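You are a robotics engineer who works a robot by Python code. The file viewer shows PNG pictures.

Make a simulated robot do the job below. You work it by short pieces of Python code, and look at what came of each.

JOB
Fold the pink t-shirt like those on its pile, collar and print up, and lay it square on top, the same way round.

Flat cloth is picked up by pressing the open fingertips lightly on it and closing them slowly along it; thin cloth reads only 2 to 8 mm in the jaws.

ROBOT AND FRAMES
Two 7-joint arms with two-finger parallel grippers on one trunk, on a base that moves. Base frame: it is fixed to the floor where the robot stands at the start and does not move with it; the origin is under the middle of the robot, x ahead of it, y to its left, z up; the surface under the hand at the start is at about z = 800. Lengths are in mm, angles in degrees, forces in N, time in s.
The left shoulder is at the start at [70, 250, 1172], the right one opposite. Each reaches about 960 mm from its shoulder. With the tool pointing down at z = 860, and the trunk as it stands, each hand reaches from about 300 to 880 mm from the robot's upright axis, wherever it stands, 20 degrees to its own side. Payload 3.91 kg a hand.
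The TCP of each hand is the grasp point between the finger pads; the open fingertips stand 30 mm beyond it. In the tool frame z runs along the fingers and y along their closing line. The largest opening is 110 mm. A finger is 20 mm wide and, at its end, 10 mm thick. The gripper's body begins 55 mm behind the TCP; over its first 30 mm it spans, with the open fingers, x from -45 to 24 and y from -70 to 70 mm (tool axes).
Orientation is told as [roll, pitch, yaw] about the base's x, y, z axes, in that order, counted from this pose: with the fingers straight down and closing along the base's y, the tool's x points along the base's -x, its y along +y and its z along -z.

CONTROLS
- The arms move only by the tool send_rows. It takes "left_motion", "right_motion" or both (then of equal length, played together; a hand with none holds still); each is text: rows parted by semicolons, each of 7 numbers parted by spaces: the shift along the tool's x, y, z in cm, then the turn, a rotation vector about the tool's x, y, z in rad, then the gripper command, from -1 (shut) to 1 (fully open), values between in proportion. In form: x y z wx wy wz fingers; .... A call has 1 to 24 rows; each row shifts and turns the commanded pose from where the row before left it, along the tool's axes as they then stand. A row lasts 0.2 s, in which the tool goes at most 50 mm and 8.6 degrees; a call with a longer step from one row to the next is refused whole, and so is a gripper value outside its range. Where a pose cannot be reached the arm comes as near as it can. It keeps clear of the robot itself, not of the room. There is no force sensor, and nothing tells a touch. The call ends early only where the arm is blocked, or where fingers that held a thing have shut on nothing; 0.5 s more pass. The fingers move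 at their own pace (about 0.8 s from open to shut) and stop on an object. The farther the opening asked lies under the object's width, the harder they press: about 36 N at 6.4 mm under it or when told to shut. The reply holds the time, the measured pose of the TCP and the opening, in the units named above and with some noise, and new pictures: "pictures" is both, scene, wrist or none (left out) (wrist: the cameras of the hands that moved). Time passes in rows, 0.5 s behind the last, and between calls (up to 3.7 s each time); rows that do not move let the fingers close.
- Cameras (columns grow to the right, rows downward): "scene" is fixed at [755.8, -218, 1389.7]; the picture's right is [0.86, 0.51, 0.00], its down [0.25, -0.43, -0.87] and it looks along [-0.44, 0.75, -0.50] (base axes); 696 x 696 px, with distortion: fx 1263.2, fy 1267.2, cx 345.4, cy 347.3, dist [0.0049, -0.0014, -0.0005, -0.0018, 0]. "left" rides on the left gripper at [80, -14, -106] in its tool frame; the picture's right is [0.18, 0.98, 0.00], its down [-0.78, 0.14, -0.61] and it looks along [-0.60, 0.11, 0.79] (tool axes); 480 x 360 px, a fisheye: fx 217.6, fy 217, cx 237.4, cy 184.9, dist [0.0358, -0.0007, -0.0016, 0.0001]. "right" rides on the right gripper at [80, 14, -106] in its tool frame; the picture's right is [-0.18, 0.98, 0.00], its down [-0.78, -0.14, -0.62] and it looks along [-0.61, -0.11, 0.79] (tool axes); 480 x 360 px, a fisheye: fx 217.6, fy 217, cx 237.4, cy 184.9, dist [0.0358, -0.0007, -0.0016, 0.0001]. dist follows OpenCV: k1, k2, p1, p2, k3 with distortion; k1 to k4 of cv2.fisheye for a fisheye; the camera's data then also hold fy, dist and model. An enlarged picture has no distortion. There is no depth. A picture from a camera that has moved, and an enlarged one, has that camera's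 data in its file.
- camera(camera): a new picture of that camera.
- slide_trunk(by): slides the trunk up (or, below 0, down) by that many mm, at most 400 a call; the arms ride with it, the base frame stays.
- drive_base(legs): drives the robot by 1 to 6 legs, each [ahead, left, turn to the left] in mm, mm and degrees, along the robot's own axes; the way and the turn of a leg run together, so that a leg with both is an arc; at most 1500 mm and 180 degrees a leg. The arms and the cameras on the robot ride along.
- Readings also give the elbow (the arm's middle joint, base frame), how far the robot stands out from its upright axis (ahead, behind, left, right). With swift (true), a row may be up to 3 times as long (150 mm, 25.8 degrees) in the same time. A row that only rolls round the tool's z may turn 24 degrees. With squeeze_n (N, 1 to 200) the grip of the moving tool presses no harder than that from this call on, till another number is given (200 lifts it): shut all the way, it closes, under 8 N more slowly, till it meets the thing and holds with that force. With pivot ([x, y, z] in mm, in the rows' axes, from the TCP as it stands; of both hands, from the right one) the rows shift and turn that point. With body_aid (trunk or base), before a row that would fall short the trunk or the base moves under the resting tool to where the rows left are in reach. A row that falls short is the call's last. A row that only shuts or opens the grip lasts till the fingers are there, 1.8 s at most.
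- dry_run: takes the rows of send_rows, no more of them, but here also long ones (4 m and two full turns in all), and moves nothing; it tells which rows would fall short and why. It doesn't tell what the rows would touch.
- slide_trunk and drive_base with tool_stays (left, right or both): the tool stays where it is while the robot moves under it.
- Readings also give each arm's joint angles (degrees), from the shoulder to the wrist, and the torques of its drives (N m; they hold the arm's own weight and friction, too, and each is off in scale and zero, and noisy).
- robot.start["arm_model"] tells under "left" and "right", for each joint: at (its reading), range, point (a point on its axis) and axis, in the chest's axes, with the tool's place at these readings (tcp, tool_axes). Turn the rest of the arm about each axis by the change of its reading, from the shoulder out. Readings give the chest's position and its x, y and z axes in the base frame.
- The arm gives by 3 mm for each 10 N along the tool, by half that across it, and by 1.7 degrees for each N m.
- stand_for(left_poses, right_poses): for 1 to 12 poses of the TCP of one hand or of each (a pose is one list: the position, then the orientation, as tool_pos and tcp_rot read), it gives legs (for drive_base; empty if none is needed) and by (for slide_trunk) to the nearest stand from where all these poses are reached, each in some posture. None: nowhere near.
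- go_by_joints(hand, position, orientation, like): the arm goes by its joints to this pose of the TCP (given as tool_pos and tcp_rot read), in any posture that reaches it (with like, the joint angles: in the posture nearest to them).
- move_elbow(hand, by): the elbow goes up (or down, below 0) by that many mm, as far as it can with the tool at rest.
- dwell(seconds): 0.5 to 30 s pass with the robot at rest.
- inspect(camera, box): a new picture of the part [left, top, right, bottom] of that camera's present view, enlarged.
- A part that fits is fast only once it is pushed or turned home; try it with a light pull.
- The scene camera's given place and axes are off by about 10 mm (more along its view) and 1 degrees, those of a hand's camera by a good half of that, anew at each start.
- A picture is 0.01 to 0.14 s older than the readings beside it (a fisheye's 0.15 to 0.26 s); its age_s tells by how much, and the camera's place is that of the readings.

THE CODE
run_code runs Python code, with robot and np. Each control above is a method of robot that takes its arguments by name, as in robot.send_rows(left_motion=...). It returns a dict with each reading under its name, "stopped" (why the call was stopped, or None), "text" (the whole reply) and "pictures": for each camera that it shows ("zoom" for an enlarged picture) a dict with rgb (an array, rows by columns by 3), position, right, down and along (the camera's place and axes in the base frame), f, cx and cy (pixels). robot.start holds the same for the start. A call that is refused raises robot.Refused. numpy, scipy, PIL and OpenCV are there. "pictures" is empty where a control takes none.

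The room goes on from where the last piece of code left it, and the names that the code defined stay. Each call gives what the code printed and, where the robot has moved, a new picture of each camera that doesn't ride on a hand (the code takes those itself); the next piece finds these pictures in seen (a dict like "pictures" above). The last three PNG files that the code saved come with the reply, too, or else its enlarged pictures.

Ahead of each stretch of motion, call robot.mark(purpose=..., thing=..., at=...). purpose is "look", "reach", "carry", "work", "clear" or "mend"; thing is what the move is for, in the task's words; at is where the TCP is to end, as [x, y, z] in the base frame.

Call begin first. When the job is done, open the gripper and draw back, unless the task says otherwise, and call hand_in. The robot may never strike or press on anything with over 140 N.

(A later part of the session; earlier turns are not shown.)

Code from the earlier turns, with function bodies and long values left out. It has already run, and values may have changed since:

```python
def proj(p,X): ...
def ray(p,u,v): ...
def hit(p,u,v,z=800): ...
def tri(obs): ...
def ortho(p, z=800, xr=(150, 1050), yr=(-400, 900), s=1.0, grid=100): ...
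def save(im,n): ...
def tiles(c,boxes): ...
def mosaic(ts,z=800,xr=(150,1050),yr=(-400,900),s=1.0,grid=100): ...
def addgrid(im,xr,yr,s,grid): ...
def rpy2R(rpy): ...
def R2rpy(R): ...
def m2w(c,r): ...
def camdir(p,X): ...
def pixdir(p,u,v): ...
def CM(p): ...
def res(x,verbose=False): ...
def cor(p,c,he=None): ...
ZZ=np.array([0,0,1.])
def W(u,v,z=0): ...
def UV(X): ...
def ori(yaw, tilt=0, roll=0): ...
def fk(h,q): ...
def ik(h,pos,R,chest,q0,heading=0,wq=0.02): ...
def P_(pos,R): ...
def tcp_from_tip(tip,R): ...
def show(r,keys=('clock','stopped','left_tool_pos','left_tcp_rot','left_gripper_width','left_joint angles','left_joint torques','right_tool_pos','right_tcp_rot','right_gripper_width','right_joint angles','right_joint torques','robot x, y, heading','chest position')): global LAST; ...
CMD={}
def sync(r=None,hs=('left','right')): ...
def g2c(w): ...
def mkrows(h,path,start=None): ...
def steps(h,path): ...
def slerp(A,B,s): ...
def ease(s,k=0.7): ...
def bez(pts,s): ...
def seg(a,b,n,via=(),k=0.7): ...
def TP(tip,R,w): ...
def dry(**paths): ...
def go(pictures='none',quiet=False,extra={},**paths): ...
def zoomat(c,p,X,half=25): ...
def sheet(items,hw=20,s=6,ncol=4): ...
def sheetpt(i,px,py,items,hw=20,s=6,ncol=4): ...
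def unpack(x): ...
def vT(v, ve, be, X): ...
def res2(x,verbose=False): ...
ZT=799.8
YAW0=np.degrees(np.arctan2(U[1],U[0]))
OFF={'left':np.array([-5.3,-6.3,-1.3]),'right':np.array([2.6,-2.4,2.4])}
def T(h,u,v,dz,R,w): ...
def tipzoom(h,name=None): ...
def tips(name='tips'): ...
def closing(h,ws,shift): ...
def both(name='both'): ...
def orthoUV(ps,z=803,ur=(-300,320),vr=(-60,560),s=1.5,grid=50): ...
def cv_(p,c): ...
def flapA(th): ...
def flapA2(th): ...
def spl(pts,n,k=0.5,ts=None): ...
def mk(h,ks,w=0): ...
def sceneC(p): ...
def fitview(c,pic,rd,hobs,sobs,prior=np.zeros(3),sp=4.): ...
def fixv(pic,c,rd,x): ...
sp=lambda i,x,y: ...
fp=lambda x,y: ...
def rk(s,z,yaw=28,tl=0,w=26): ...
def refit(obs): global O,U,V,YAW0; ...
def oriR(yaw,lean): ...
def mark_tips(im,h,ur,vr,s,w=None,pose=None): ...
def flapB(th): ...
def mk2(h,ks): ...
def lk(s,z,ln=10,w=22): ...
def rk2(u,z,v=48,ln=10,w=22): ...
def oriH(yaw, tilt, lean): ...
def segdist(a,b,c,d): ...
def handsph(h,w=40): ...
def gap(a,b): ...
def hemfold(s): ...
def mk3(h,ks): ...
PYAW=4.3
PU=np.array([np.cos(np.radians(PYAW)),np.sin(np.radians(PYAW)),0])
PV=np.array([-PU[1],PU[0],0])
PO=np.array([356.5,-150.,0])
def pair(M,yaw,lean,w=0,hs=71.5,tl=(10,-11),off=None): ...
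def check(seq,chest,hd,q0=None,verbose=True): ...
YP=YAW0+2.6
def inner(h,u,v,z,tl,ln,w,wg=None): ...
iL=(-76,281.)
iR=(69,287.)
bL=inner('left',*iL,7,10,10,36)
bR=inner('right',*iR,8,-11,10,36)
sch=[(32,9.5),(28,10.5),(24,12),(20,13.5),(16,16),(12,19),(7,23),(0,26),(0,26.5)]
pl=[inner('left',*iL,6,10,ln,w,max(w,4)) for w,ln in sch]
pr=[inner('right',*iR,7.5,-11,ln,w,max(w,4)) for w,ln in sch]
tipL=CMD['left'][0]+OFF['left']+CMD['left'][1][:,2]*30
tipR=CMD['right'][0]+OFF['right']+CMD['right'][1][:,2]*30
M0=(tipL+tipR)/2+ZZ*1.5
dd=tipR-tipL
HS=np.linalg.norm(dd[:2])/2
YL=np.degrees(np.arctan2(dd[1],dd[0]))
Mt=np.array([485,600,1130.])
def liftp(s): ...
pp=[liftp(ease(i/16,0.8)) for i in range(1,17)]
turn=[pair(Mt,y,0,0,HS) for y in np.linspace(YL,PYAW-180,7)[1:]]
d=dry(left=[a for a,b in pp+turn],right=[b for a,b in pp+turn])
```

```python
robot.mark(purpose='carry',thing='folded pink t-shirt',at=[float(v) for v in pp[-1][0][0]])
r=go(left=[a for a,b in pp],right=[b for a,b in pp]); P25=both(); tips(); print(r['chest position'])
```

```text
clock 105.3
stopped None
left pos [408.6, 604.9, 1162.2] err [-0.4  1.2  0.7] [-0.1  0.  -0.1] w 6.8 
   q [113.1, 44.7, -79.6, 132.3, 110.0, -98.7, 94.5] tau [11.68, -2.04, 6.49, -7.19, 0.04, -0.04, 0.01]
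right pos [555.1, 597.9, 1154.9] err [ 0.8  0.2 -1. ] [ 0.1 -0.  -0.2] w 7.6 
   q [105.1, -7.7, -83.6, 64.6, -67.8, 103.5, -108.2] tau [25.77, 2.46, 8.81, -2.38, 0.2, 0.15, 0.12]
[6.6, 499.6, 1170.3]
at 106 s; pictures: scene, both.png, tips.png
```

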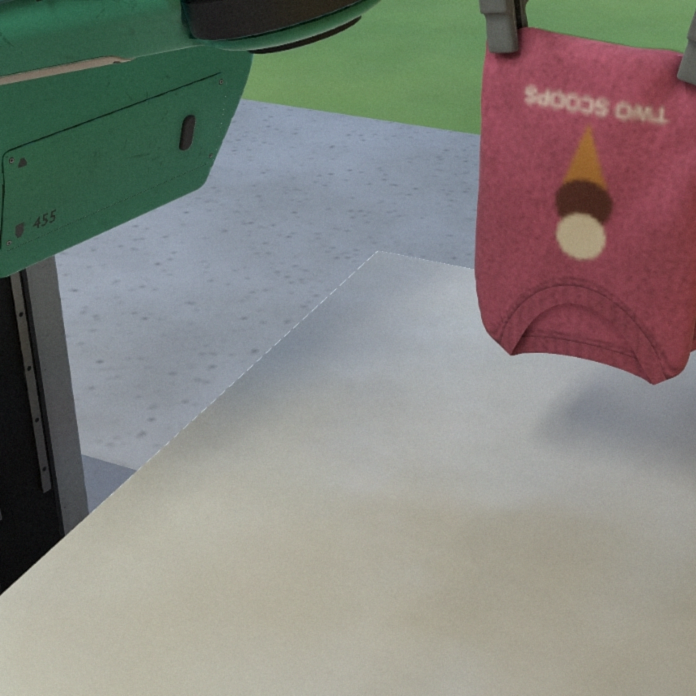

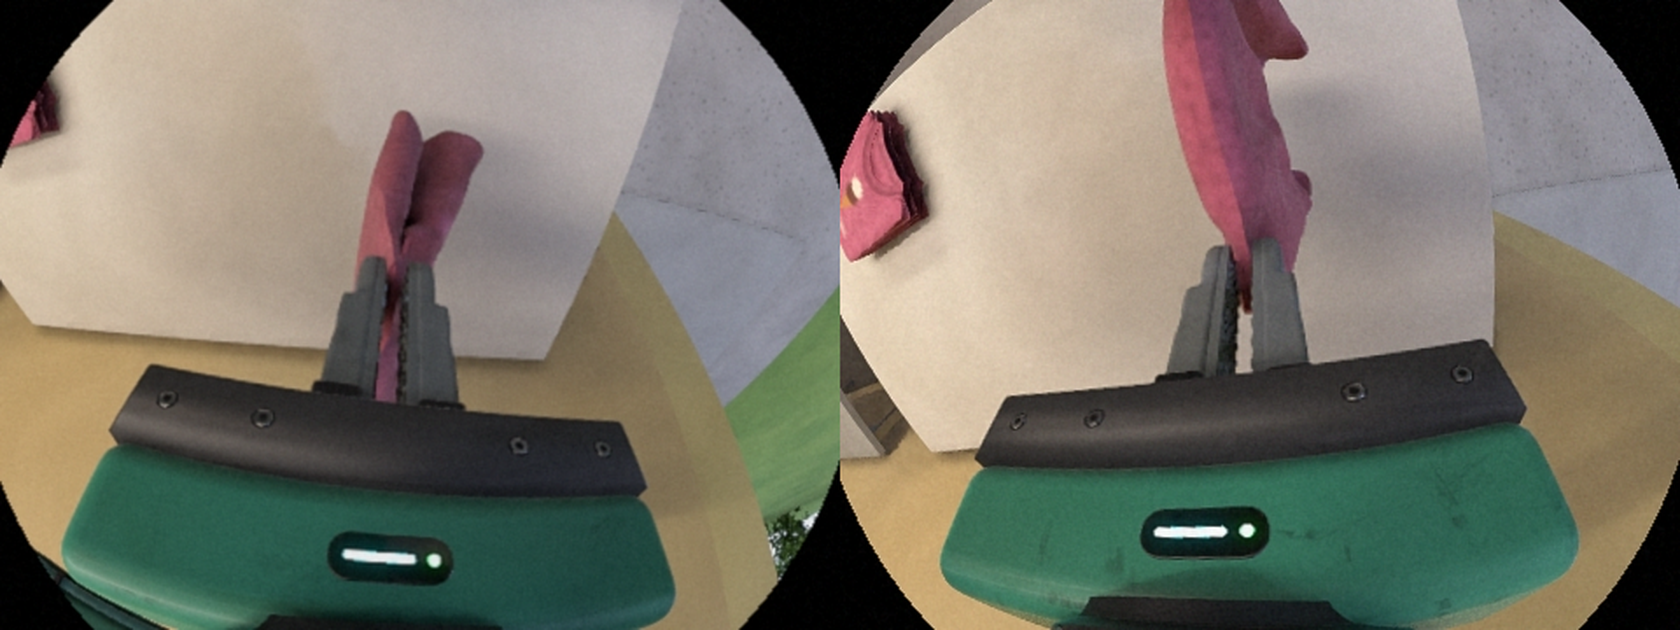

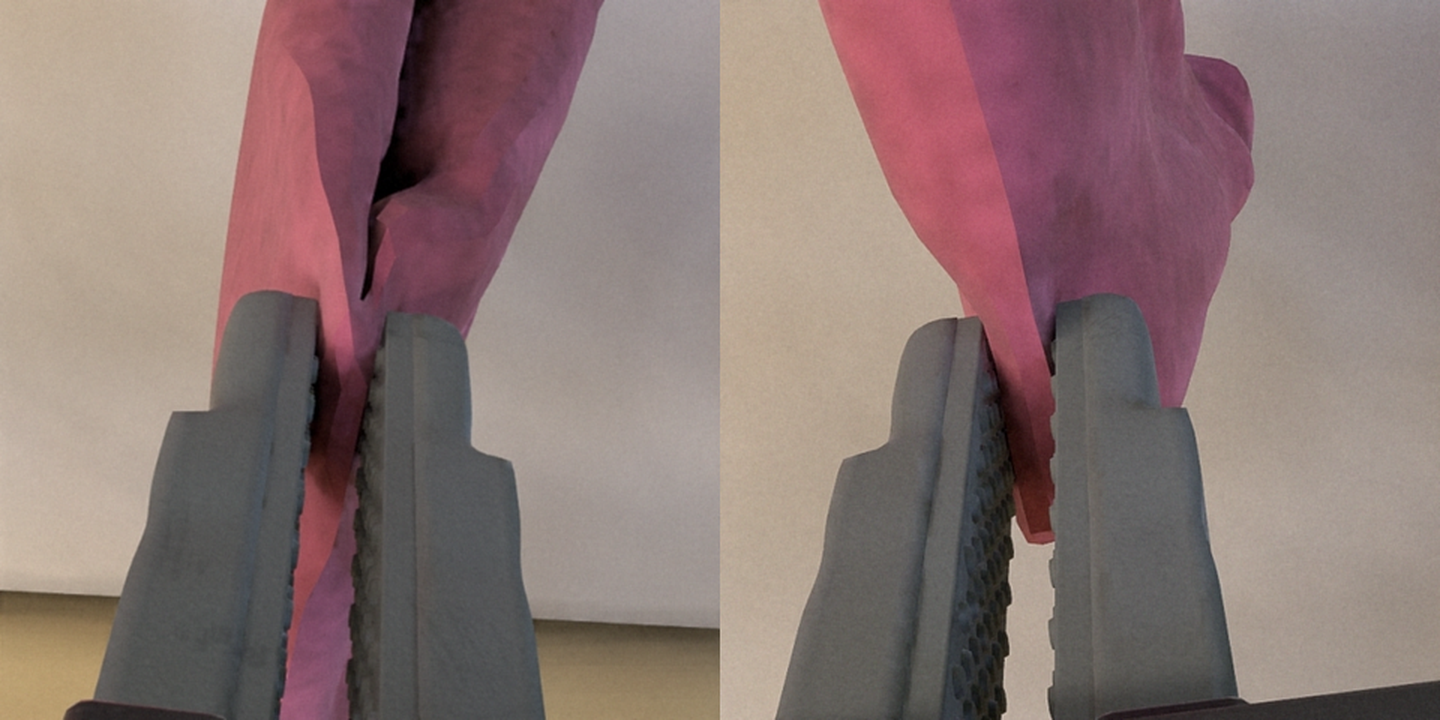

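```python
sc=sceneC(seen['scene'])
def hity(p,u,v,y): d=ray(p,u,v); return p['position']+d*(y-p['position'][1])/d[1]
for q_ in ((512,355),(655,384),(580,362),(530,28),(660,50),(478,250),(588,124),(581,237)): print(q_,hity(sc,*q_,592).round(0))
turn=[pair(Mt,YL+(PYAW-180-YL)*ease(i/24,0.3),0,0,HS) for i in range(1,25)]
print(min(gap(a,b) for a,b in turn))
d=dry(left=[a for a,b in turn],right=[b for a,b in turn])
if 'every row' in d['text']:
    robot.mark(purpose='carry',thing='folded pink t-shirt, turned the way of the pile',at=[float(v) for v in turn[-1][0][0]])
    r=go(left=[a for a,b in turn],right=[b for a,b in turn]); P26=both(); print(r['stands out'],r['left_elbow'],r['right_elbow'])
```

```text
(512, 355) [435. 592. 886.]
(655, 384) [552. 592. 894.]
(580, 362) [492. 592. 896.]
(530, 28) [ 433.  592. 1149.]
(660, 50) [ 526.  592. 1146.]
(478, 250) [401. 592. 971.]
(588, 124) [ 481.  592. 1087.]
(581, 237) [ 483.  592. 1000.]
33.58992620459877
DRY {'left': (np.float64(11.4), np.float64(8.5)), 'right': (np.float64(11.5), np.float64(8.5))} every row is in reach
clock 111.5
stopped None
left pos [563.4, 607.7, 1161.7] err [-0.5  1.4  0.2] [-0.   0.1 -0.1] w 6.1 
   q [107.7, 39.3, -87.1, 97.9, 115.5, -104.7, -105.8] tau [16.55, -1.74, 9.0, -4.35, 0.0, -0.06, -0.02]
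right pos [399.8, 595.9, 1154.4] err [ 1.4  0.8 -1.5] [-0.5  0.1  0.1] w 6.5 
   q [134.4, -2.0, -100.2, 104.4, -59.3, 70.9, 87.2] tau [17.8, 7.69, 7.12, -5.58, 0.02, -0.03, 0.16]
[670.0, 290.0, 560.0, 310.0] [437.1, 935.8, 1270.0] [329.8, 239.0, 1447.9]
at 112 s; pictures: scene, both.png
```

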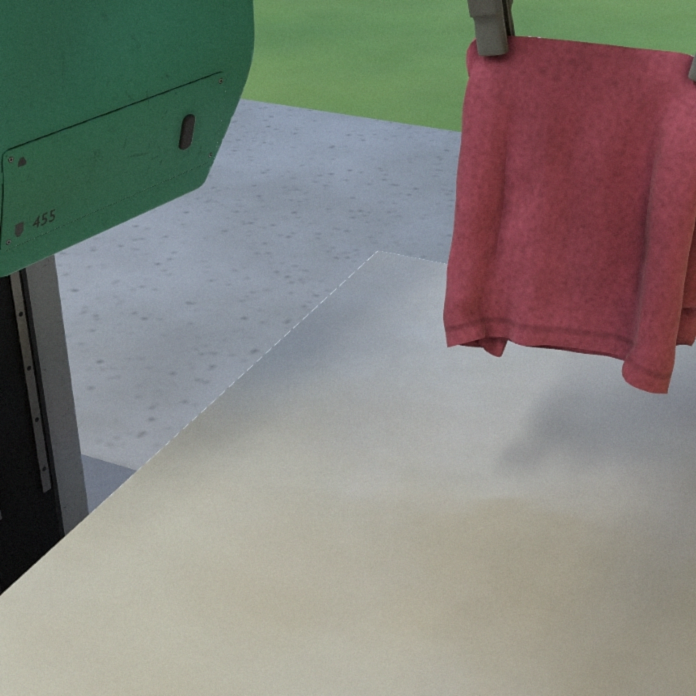

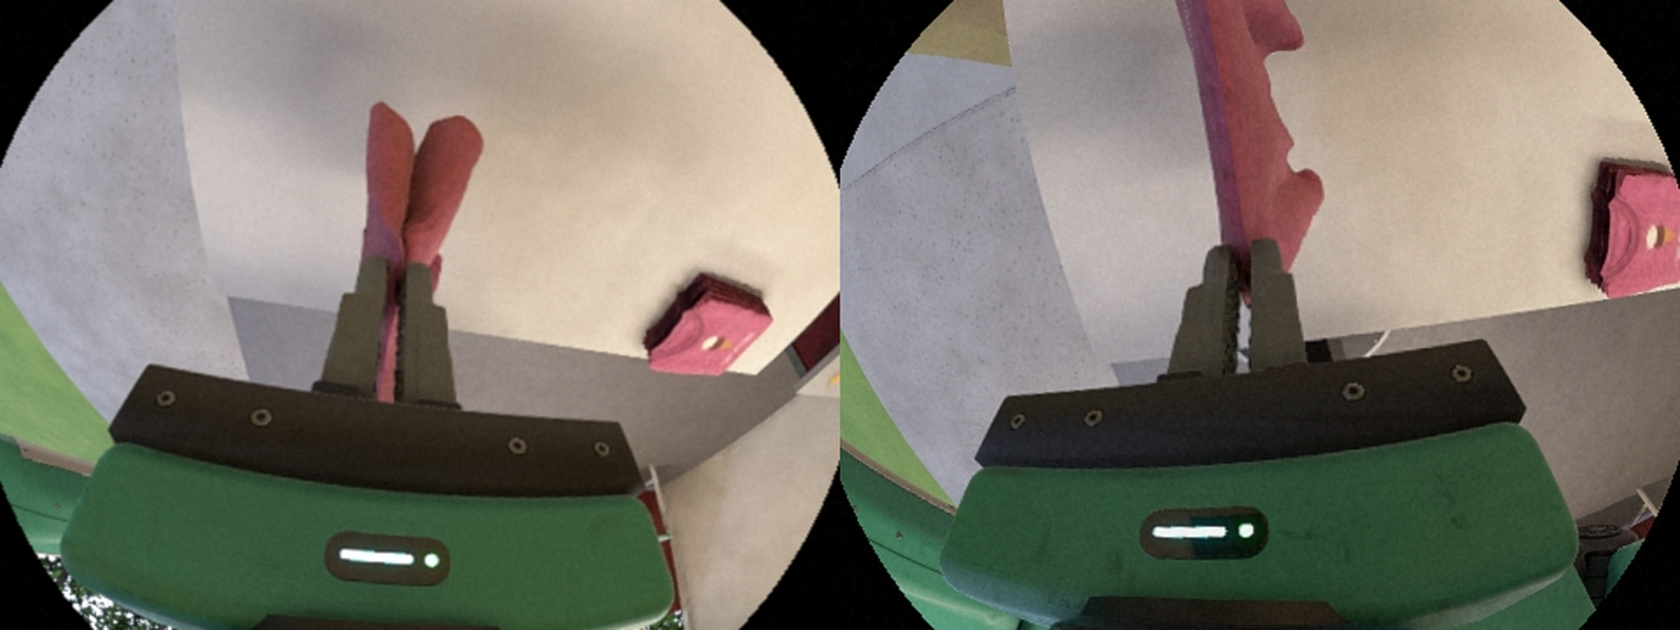

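```python
robot.mark(purpose='carry',thing='folded pink t-shirt to its pile',at=[424.,125.,1162.])
r=robot.drive_base(legs=[[-79,-497,0]]); show(r); P27=both(); RD27=r; tips()
save(np.hstack([mosaic([cv_(P27[h],h)],z=852,xr=(180,520),yr=(-200,200),s=2,grid=20) for h in P27]),'o')
```

```text
clock 114.9
stopped None
left_tool_pos [422.7, 121.9, 1160.8]
left_tcp_rot [0.1, -10.1, -176.0]
left_gripper_width 6.1
left_joint angles [107.6, 39.4, -87.1, 98.0, 115.4, -104.7, -105.8]
left_joint torques [16.23, -1.63, 9.2, -4.05, 0.15, 0.08, 0.08]
right_tool_pos [258.9, 110.6, 1154.3]
right_tcp_rot [0.5, 10.9, -175.6]
right_gripper_width 6.5
right_joint angles [134.4, -2.0, -100.1, 104.4, -59.3, 70.9, 87.1]
right_joint torques [18.54, 7.56, 7.1, -6.14, 0.27, 0.19, 0.23]
robot x, y, heading [-138.8, 11.0, -7.3]
chest position [-134.1, 15.5, 1170.9]
at 116 s; pictures: scene, both.png, tips.png, o.png
```

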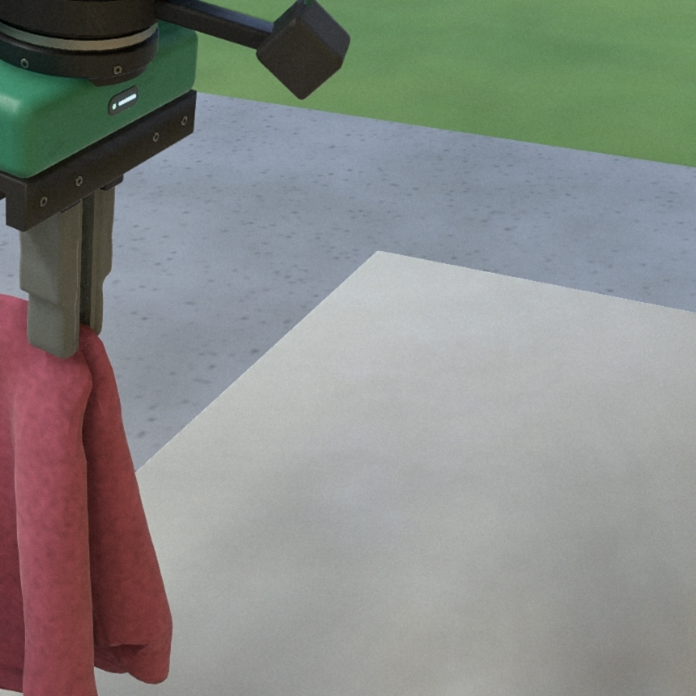

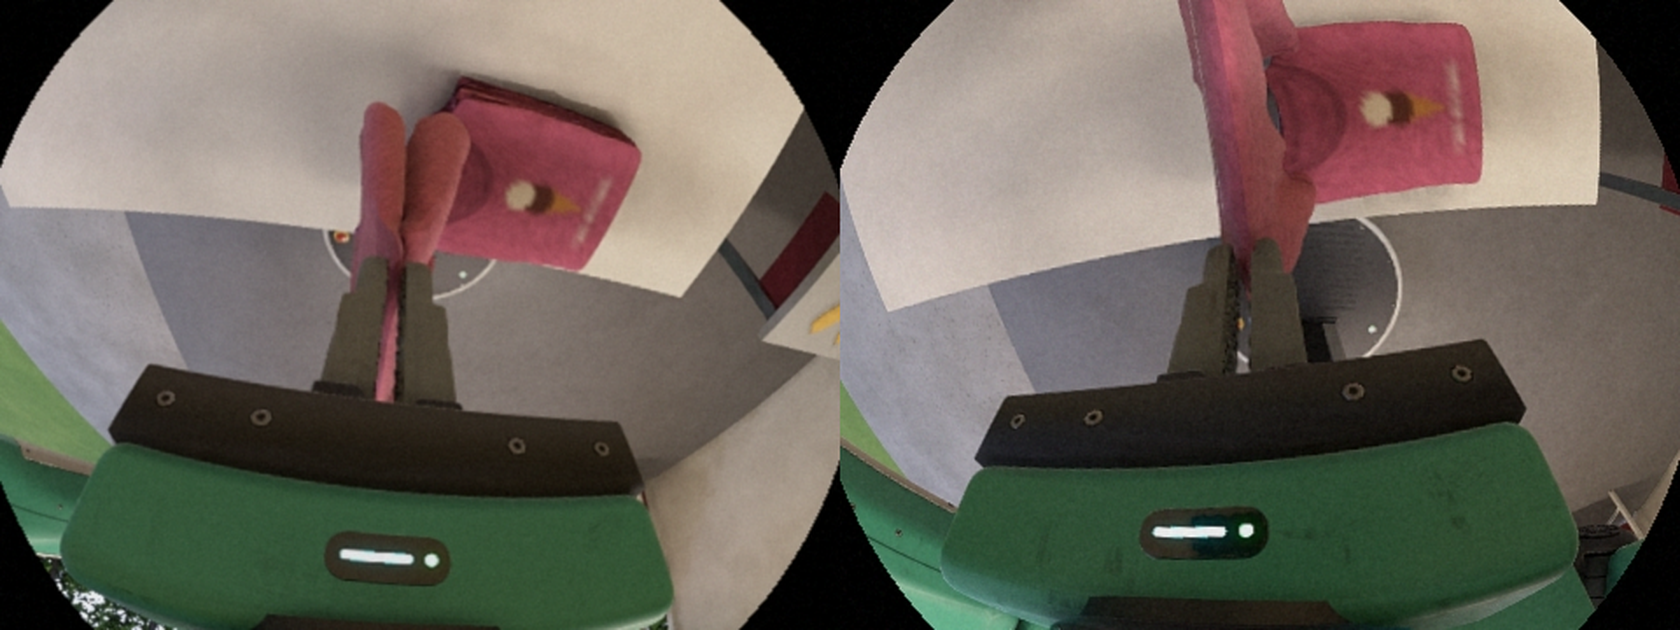

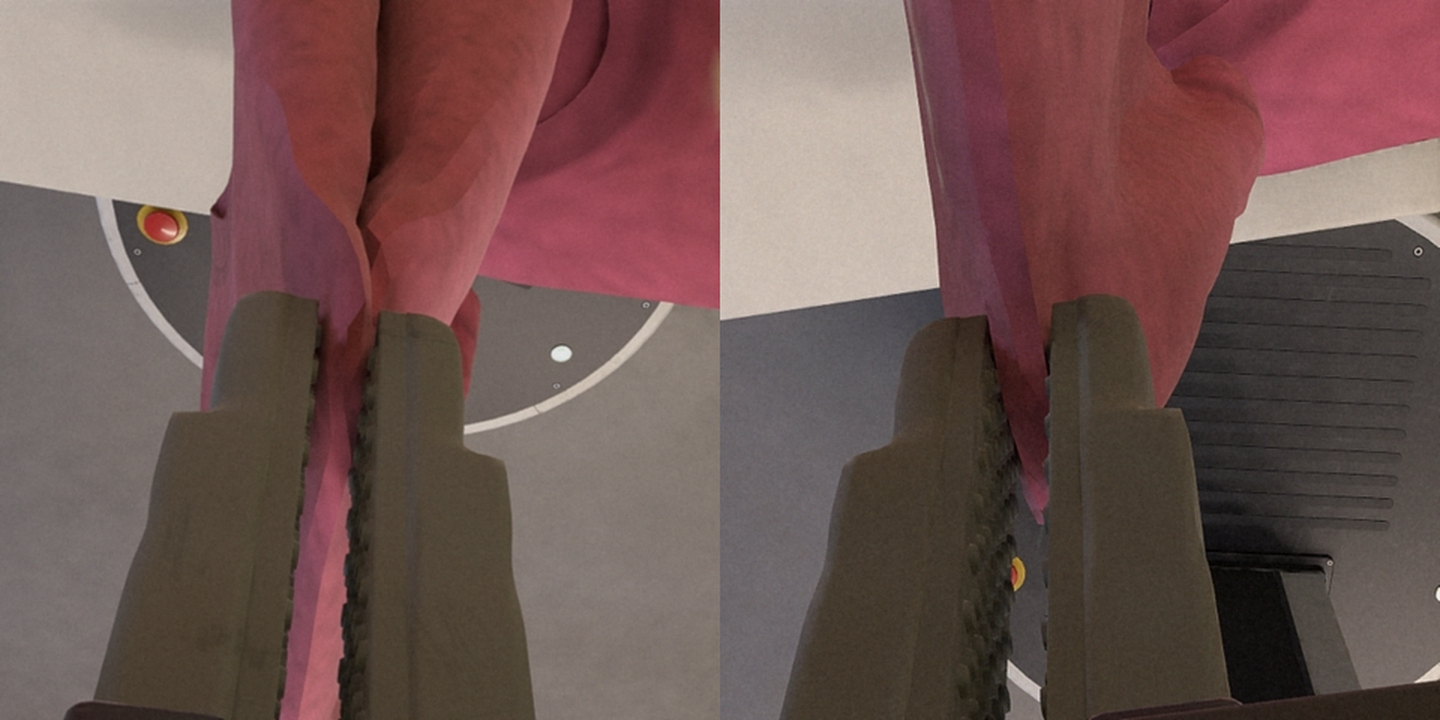

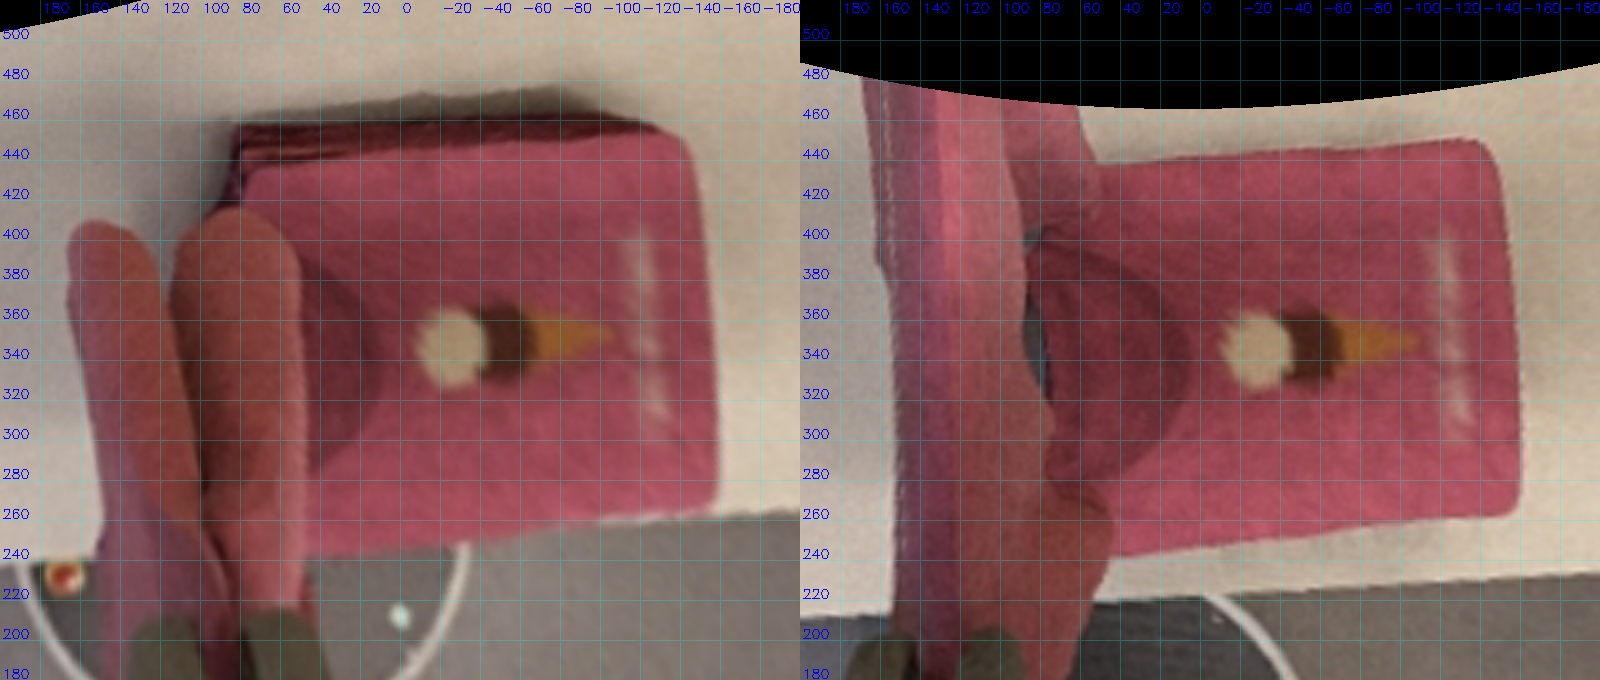

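```python
sync(RD27); CMD['left'][2]=CMD['right'][2]=0
OFF={'left':OFF['left']+np.array([-0.8,4.7,0]),'right':OFF['right']+np.array([-0.8,4.7,0])}
tp={h:CMD[h][0]+OFF[h]+CMD[h][1][:,2]*30 for h in CMD}; Mn=(tp['left']+tp['right'])/2; dd=tp['right']-tp['left']
print(Mn,(Mn-PO)@PU,(Mn-PO)@PV,np.linalg.norm(dd),np.degrees(np.arctan2(dd[1],dd[0])),dd[2])
def PP(u,v,z,ln,w=0): return pair(PO+PU*u+PV*v+ZZ*z,PYAW-180,ln,w,HS)
u0,v0=(Mn-PO)@PU,(Mn-PO)@PV
ks=[(u0,v0,Mn[2],0),(u0*0.6,v0+26,1122,0),(0,312,1098,0),(0,316,1070,0),(0,304,1056,0),(0,278,1056,0),(0,246,1059,-1),(0,212,1058,-3),(0,178,1046,-7),(0,146,1026,-11)]
pp=[PP(*k) for k in spl(ks,22,0.5)]
rest=[PP(0,100,990,-17),PP(0,60,945,-23),PP(0,30,905,-28),PP(0,10,874,-30)]
d=dry(left=[a for a,b in pp[1::2]+rest],right=[b for a,b in pp[1::2]+rest]); print(steps('left',[a for a,b in pp]),steps('right',[b for a,b in pp]))
check(pp[5::8]+rest[1::2],LAST['chest position'],-7.3)
if 'every row' in d['text']:
    robot.mark(purpose='carry',thing='folded pink t-shirt onto its pile',at=[float(v) for v in rest[-1][0][0]])
    r=go(left=[a for a,b in pp],right=[b for a,b in pp]); P28=both()
    save(np.hstack([mosaic([cv_(P28[h],h)],z=858,xr=(180,520),yr=(-200,200),s=2,grid=20) for h in P28]),'o')
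```

```text
[ 343.81  120.12 1128.8 ] 7.598734896505074 270.3092076319966 143.01838897919873 -175.54648594034597 -0.9225892668048346
DRY {'left': (np.float64(63.0), np.float64(6.0)), 'right': (np.float64(63.0), np.float64(6.0))} every row is in reach
(np.float64(17.0), np.float64(1.7)) (np.float64(17.0), np.float64(1.7))
([113, 46, -98, 103, 117, -98, -111], 0, 17) ([130, -8, -99, 101, -64, 71, 92], 0, 15) gap 52 [109.  67. 127.]
([111, 36, -103, 100, 116, -91, -107], 0, 24) ([126, 1, -102, 113, -71, 67, 95], 0, 24) gap 52 [117.  72. 127.]
([110, 17, -108, 88, 117, -93, -104], 0, 22) ([119, 21, -106, 127, -82, 60, 91], 0, 17) gap 50 [121.  72. 126.]
([103, -3, -114, 68, 116, -97, -105], 0, 18) ([104, 43, -111, 133, -96, 50, 77], 0, 11) gap 47 [116.  67. 121.]
([91, -16, -116, 48, 109, -103, -110], 0, 7) ([91, 54, -112, 129, -98, 42, 60], 0, 15) gap 44 [107.  59. 117.]
clock 122.1
stopped None
left pos [426.0, -9.8, 1057.0] err [ 0.4 -1.3 -0. ] [-0.2 -0.1 -0.1] w 6.1 
   q [100.9, 18.9, -94.3, 88.8, 108.2, -101.6, -99.1] tau [18.16, 0.04, 9.25, -3.2, 0.05, -0.15, 0.05]
right pos [260.2, -21.2, 1051.4] err [-0.  -1.4 -0. ] [ 0.1 -0.2  0.2] w 6.5 
   q [127.7, 18.2, -113.7, 127.4, -77.8, 50.5, 89.5] tau [18.55, 0.63, 6.37, -3.48, 0.15, -0.05, 0.19]
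at 122 s; pictures: scene, both.png, o.png
```

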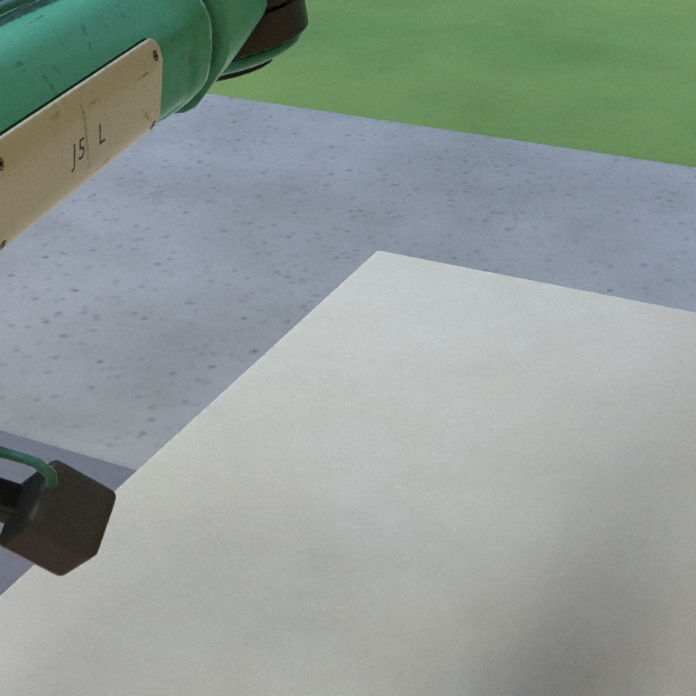

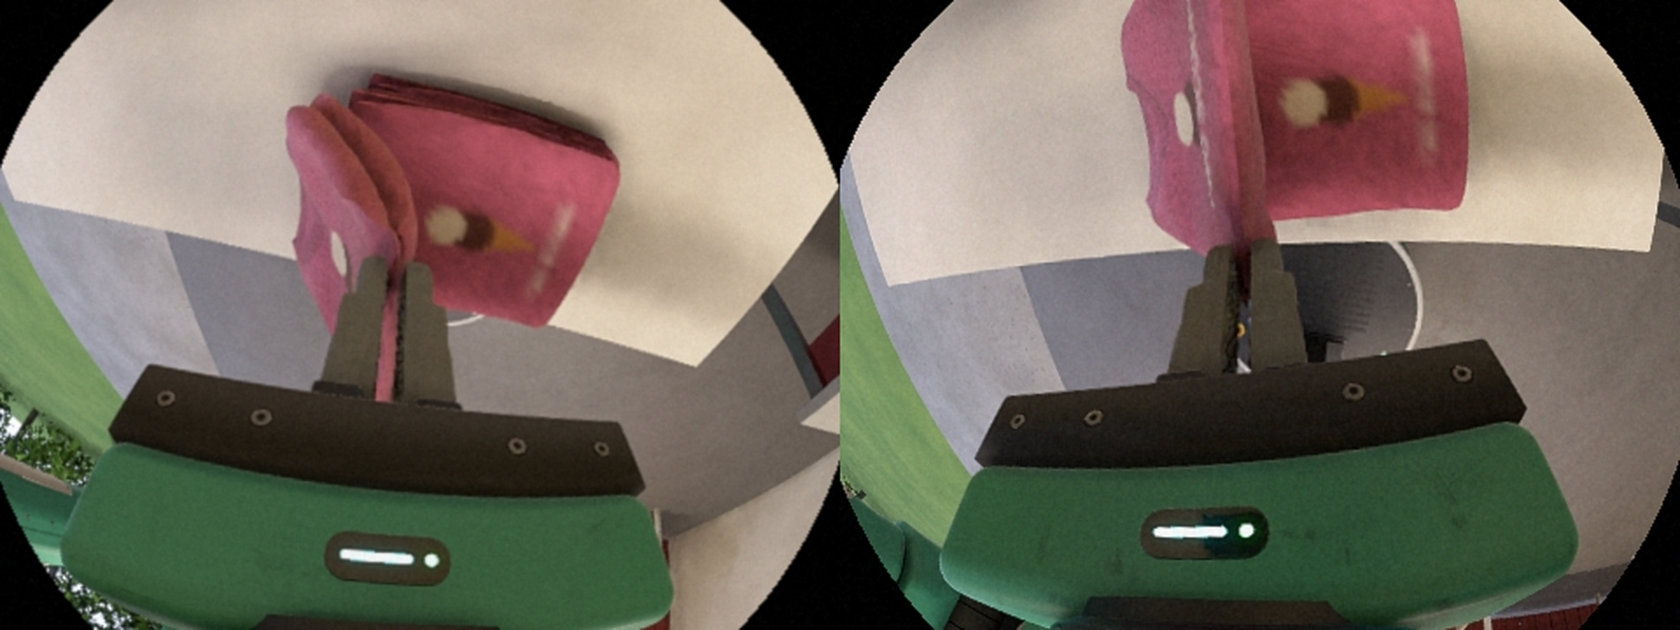

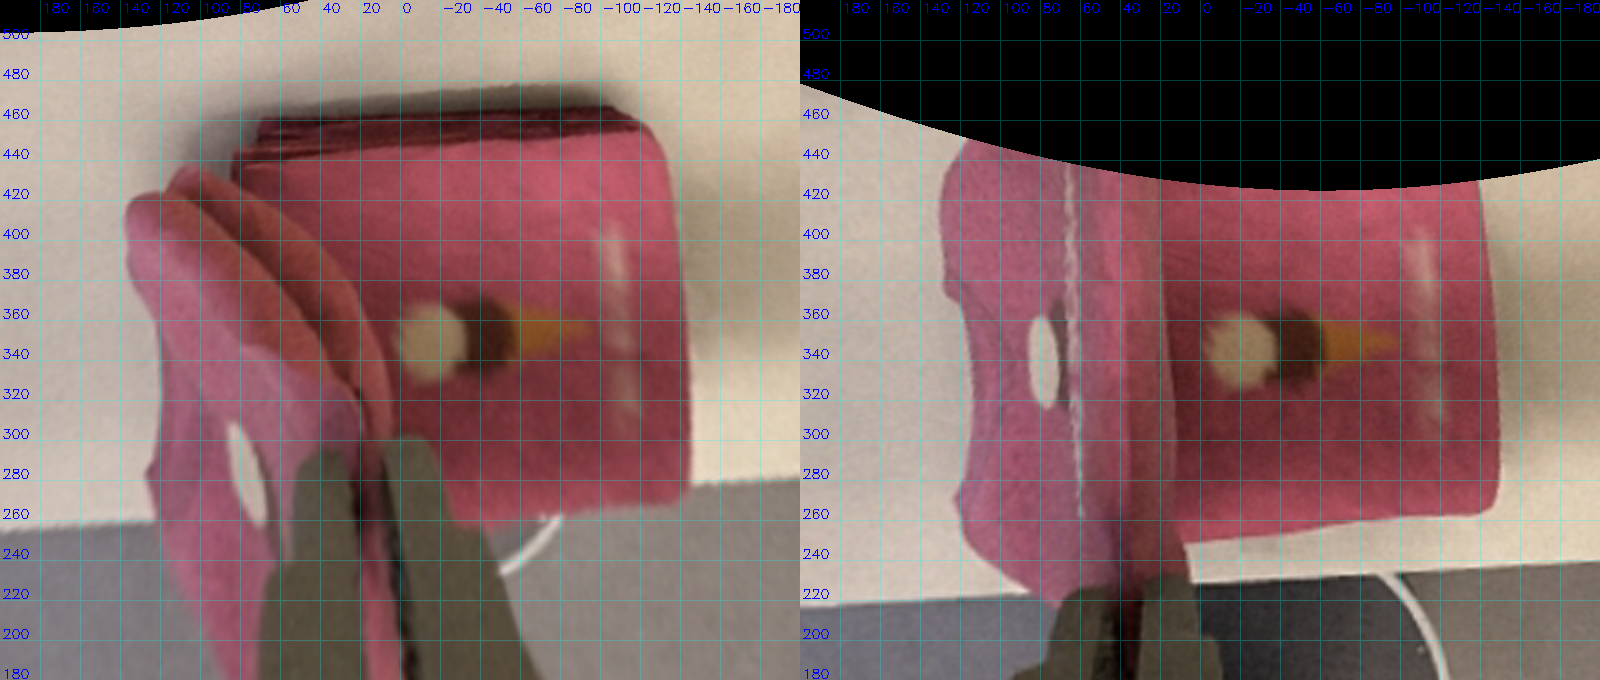

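```python
ks=[(0,146,1026,-11),(0,108,995,-16.5),(0,72,958,-22),(0,44,922,-26),(0,26,892,-29)]
pp=[PP(*k) for k in spl(ks,12,0.6)]
d=dry(left=[a for a,b in pp],right=[b for a,b in pp])
if 'every row' in d['text']:
    r=go(left=[a for a,b in pp],right=[b for a,b in pp]); P29=both()
    save(np.hstack([mosaic([cv_(P29[h],h)],z=868,xr=(180,520),yr=(-200,200),s=2,grid=20) for h in P29]),'o'); tips()
```

```text
DRY {'left': (np.float64(23.9), np.float64(2.4)), 'right': (np.float64(23.9), np.float64(2.4))} every row is in reach
clock 125.6
stopped None
left pos [435.3, -138.5, 919.8] err [ 0.6 -1.5 -0. ] [ 0.  -0.3 -0.2] w 5.8 
   q [91.9, -10.9, -109.3, 55.8, 104.4, -105.2, -106.3] tau [19.35, 0.07, 6.79, -3.72, 0.05, -0.37, 0.04]
right pos [270.0, -148.7, 913.6] err [-0.5 -0.5 -0.7] [ 0.1 -0.3 -0.1] w 6.5 
   q [104.1, 47.9, -123.8, 131.3, -98.9, 35.4, 68.2] tau [18.02, -2.76, 7.13, 0.58, 0.15, -0.34, 0.25]
at 126 s; pictures: scene, both.png, o.png, tips.png
```

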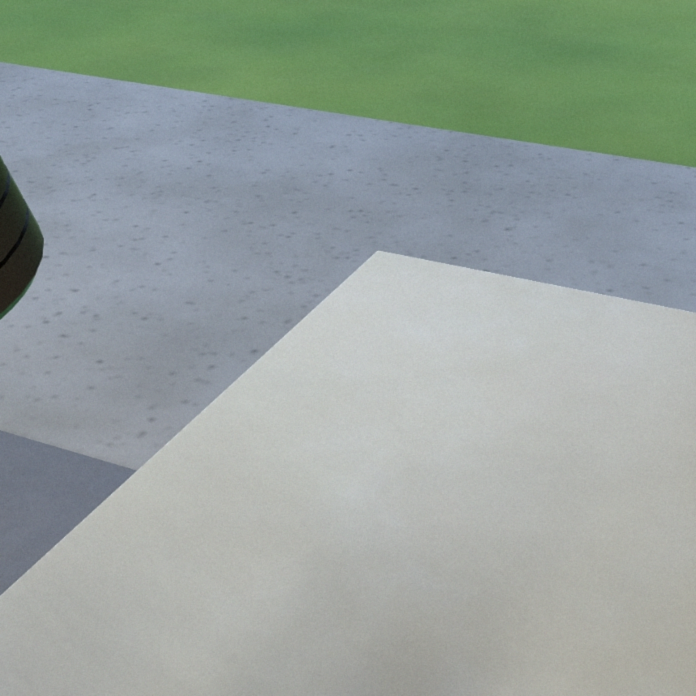

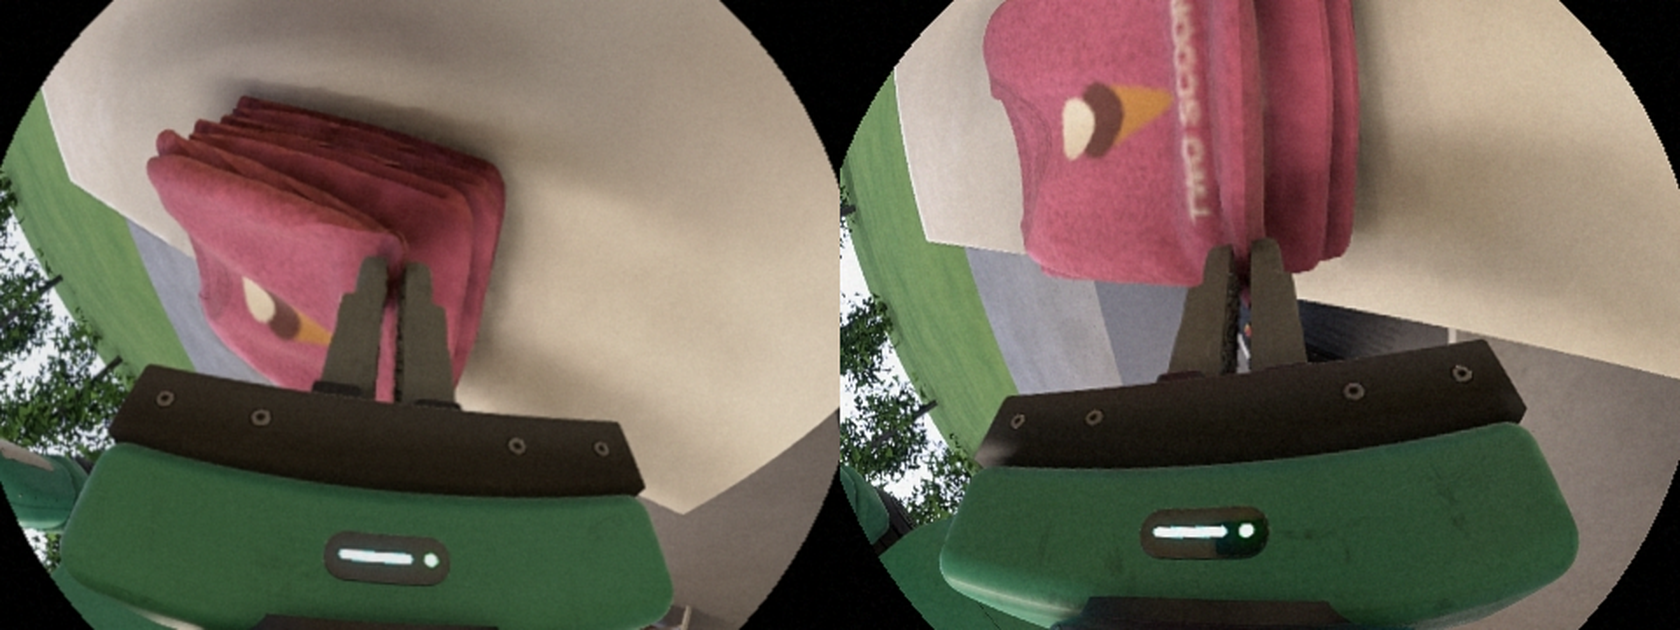

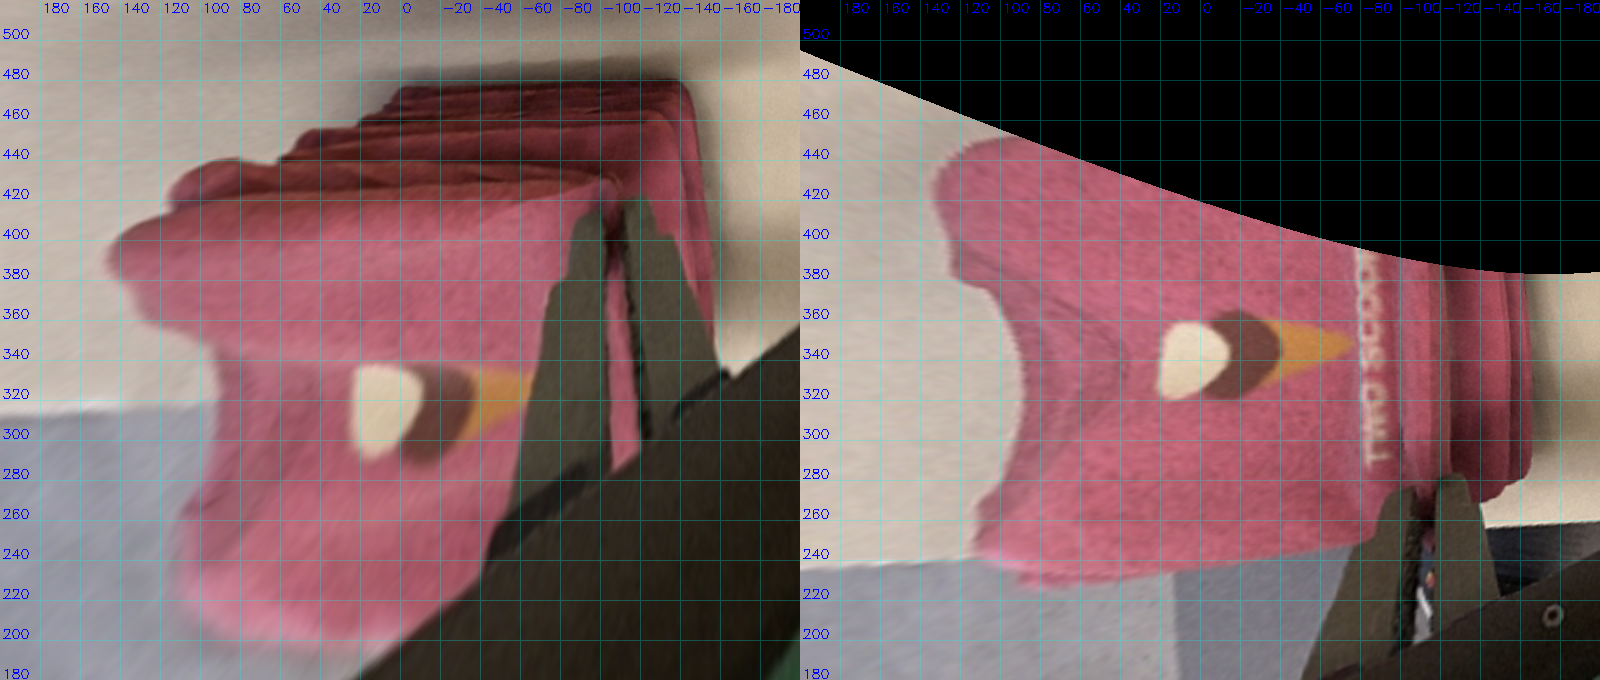

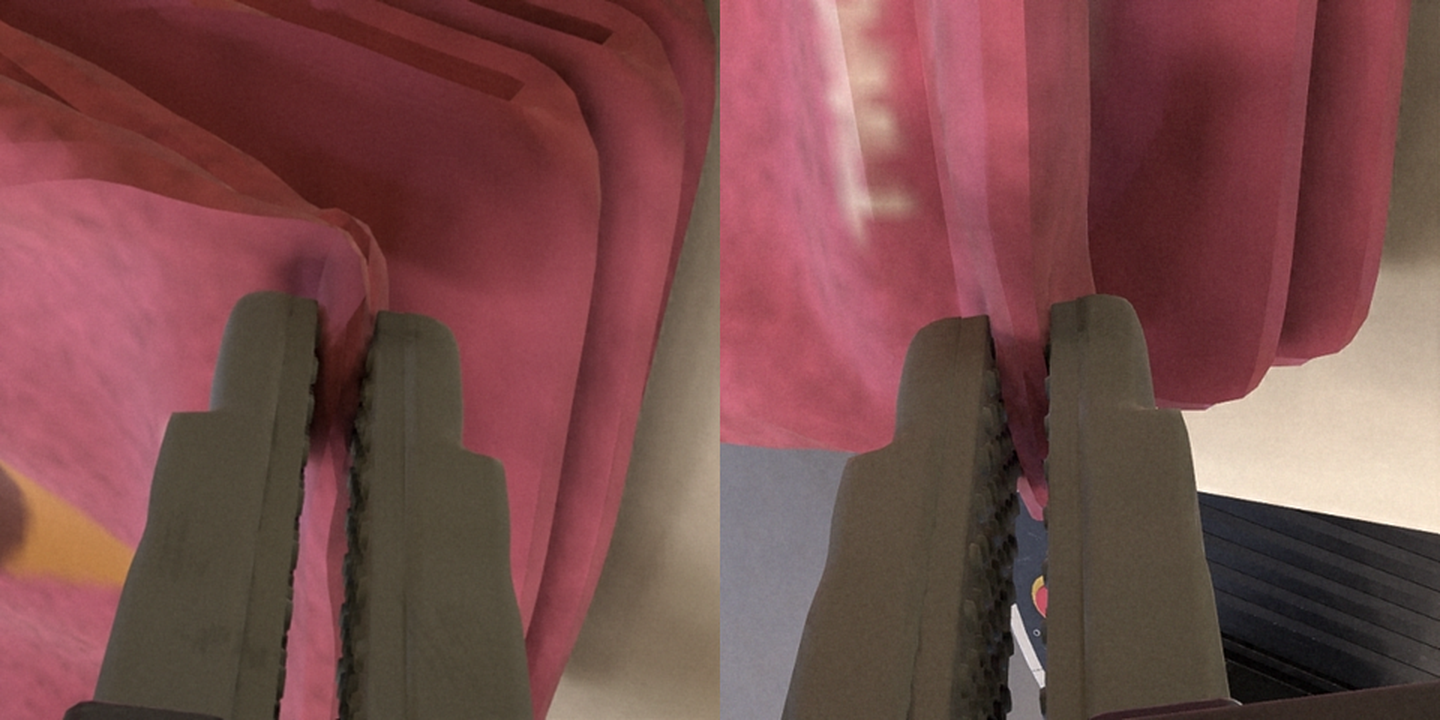

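```python
ks=[(0,23,889,-29.5),(0,18,883,-30),(0,13,877,-30),(0,10,873,-30),(0,9,871,-30)]
pp=[PP(*k) for k in ks]+[PP(0,9,871,-30,26)]
back=[PP(0,6,875,-30,26),PP(0,-2,886,-29,28),PP(0,-12,904,-26,32)]
d=dry(left=[a for a,b in pp+back],right=[b for a,b in pp+back])
if 'every row' in d['text']:
    r=go(left=[a for a,b in pp],right=[b for a,b in pp]); tips('tipsA')
    robot.mark(purpose='clear',thing='folded pink t-shirt on its pile',at=[float(v) for v in back[-1][0][0]])
    r=go(left=[a for a,b in back],right=[b for a,b in back]); P30=both(); RD30=r
    save(np.hstack([mosaic([cv_(P30[h],h)],z=872,xr=(180,520),yr=(-200,200),s=2,grid=20) for h in P30]),'o')
```

```text
DRY {'left': (np.float64(20.6), np.float64(3.0)), 'right': (np.float64(20.6), np.float64(3.0))} every row is in reach
clock 128.8
stopped None
left pos [436.1, -154.4, 898.4] err [ 0.1  0.  -0.2] [ 0.2 -0.2  0.1] w 26.3 
   q [89.1, -14.8, -110.2, 49.1, 102.8, -105.8, -108.5] tau [19.08, -0.48, 6.16, -3.28, 0.16, -0.38, 0.11]
right pos [271.6, -166.4, 892.6] err [-0.3 -0.8 -0.4] [ 0.5 -0.1 -0. ] w 26.3 
   q [101.6, 50.7, -125.2, 129.7, -97.7, 33.2, 62.0] tau [17.4, -2.3, 7.01, 1.26, 0.02, -0.41, 0.19]
clock 130.3
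stopped None
left pos [438.1, -173.7, 932.1] err [ 0.5 -0.2 -0.5] [0.1 0.1 0.2] w 32.4 
   q [91.8, -15.4, -107.7, 48.3, 105.2, -105.3, -108.5] tau [19.32, 0.08, 6.08, -3.52, 0.17, -0.38, 0.05]
right pos [272.4, -185.8, 926.9] err [-0.7 -1.1 -0.1] [ 0.4 -0.2 -0. ] w 32.4 
   q [108.2, 52.8, -125.4, 131.7, -93.1, 39.0, 60.8] tau [16.57, -4.15, 7.48, -0.41, 0.05, -0.33, 0.22]
at 130 s; pictures: scene, tipsA.png, both.png, o.png
```

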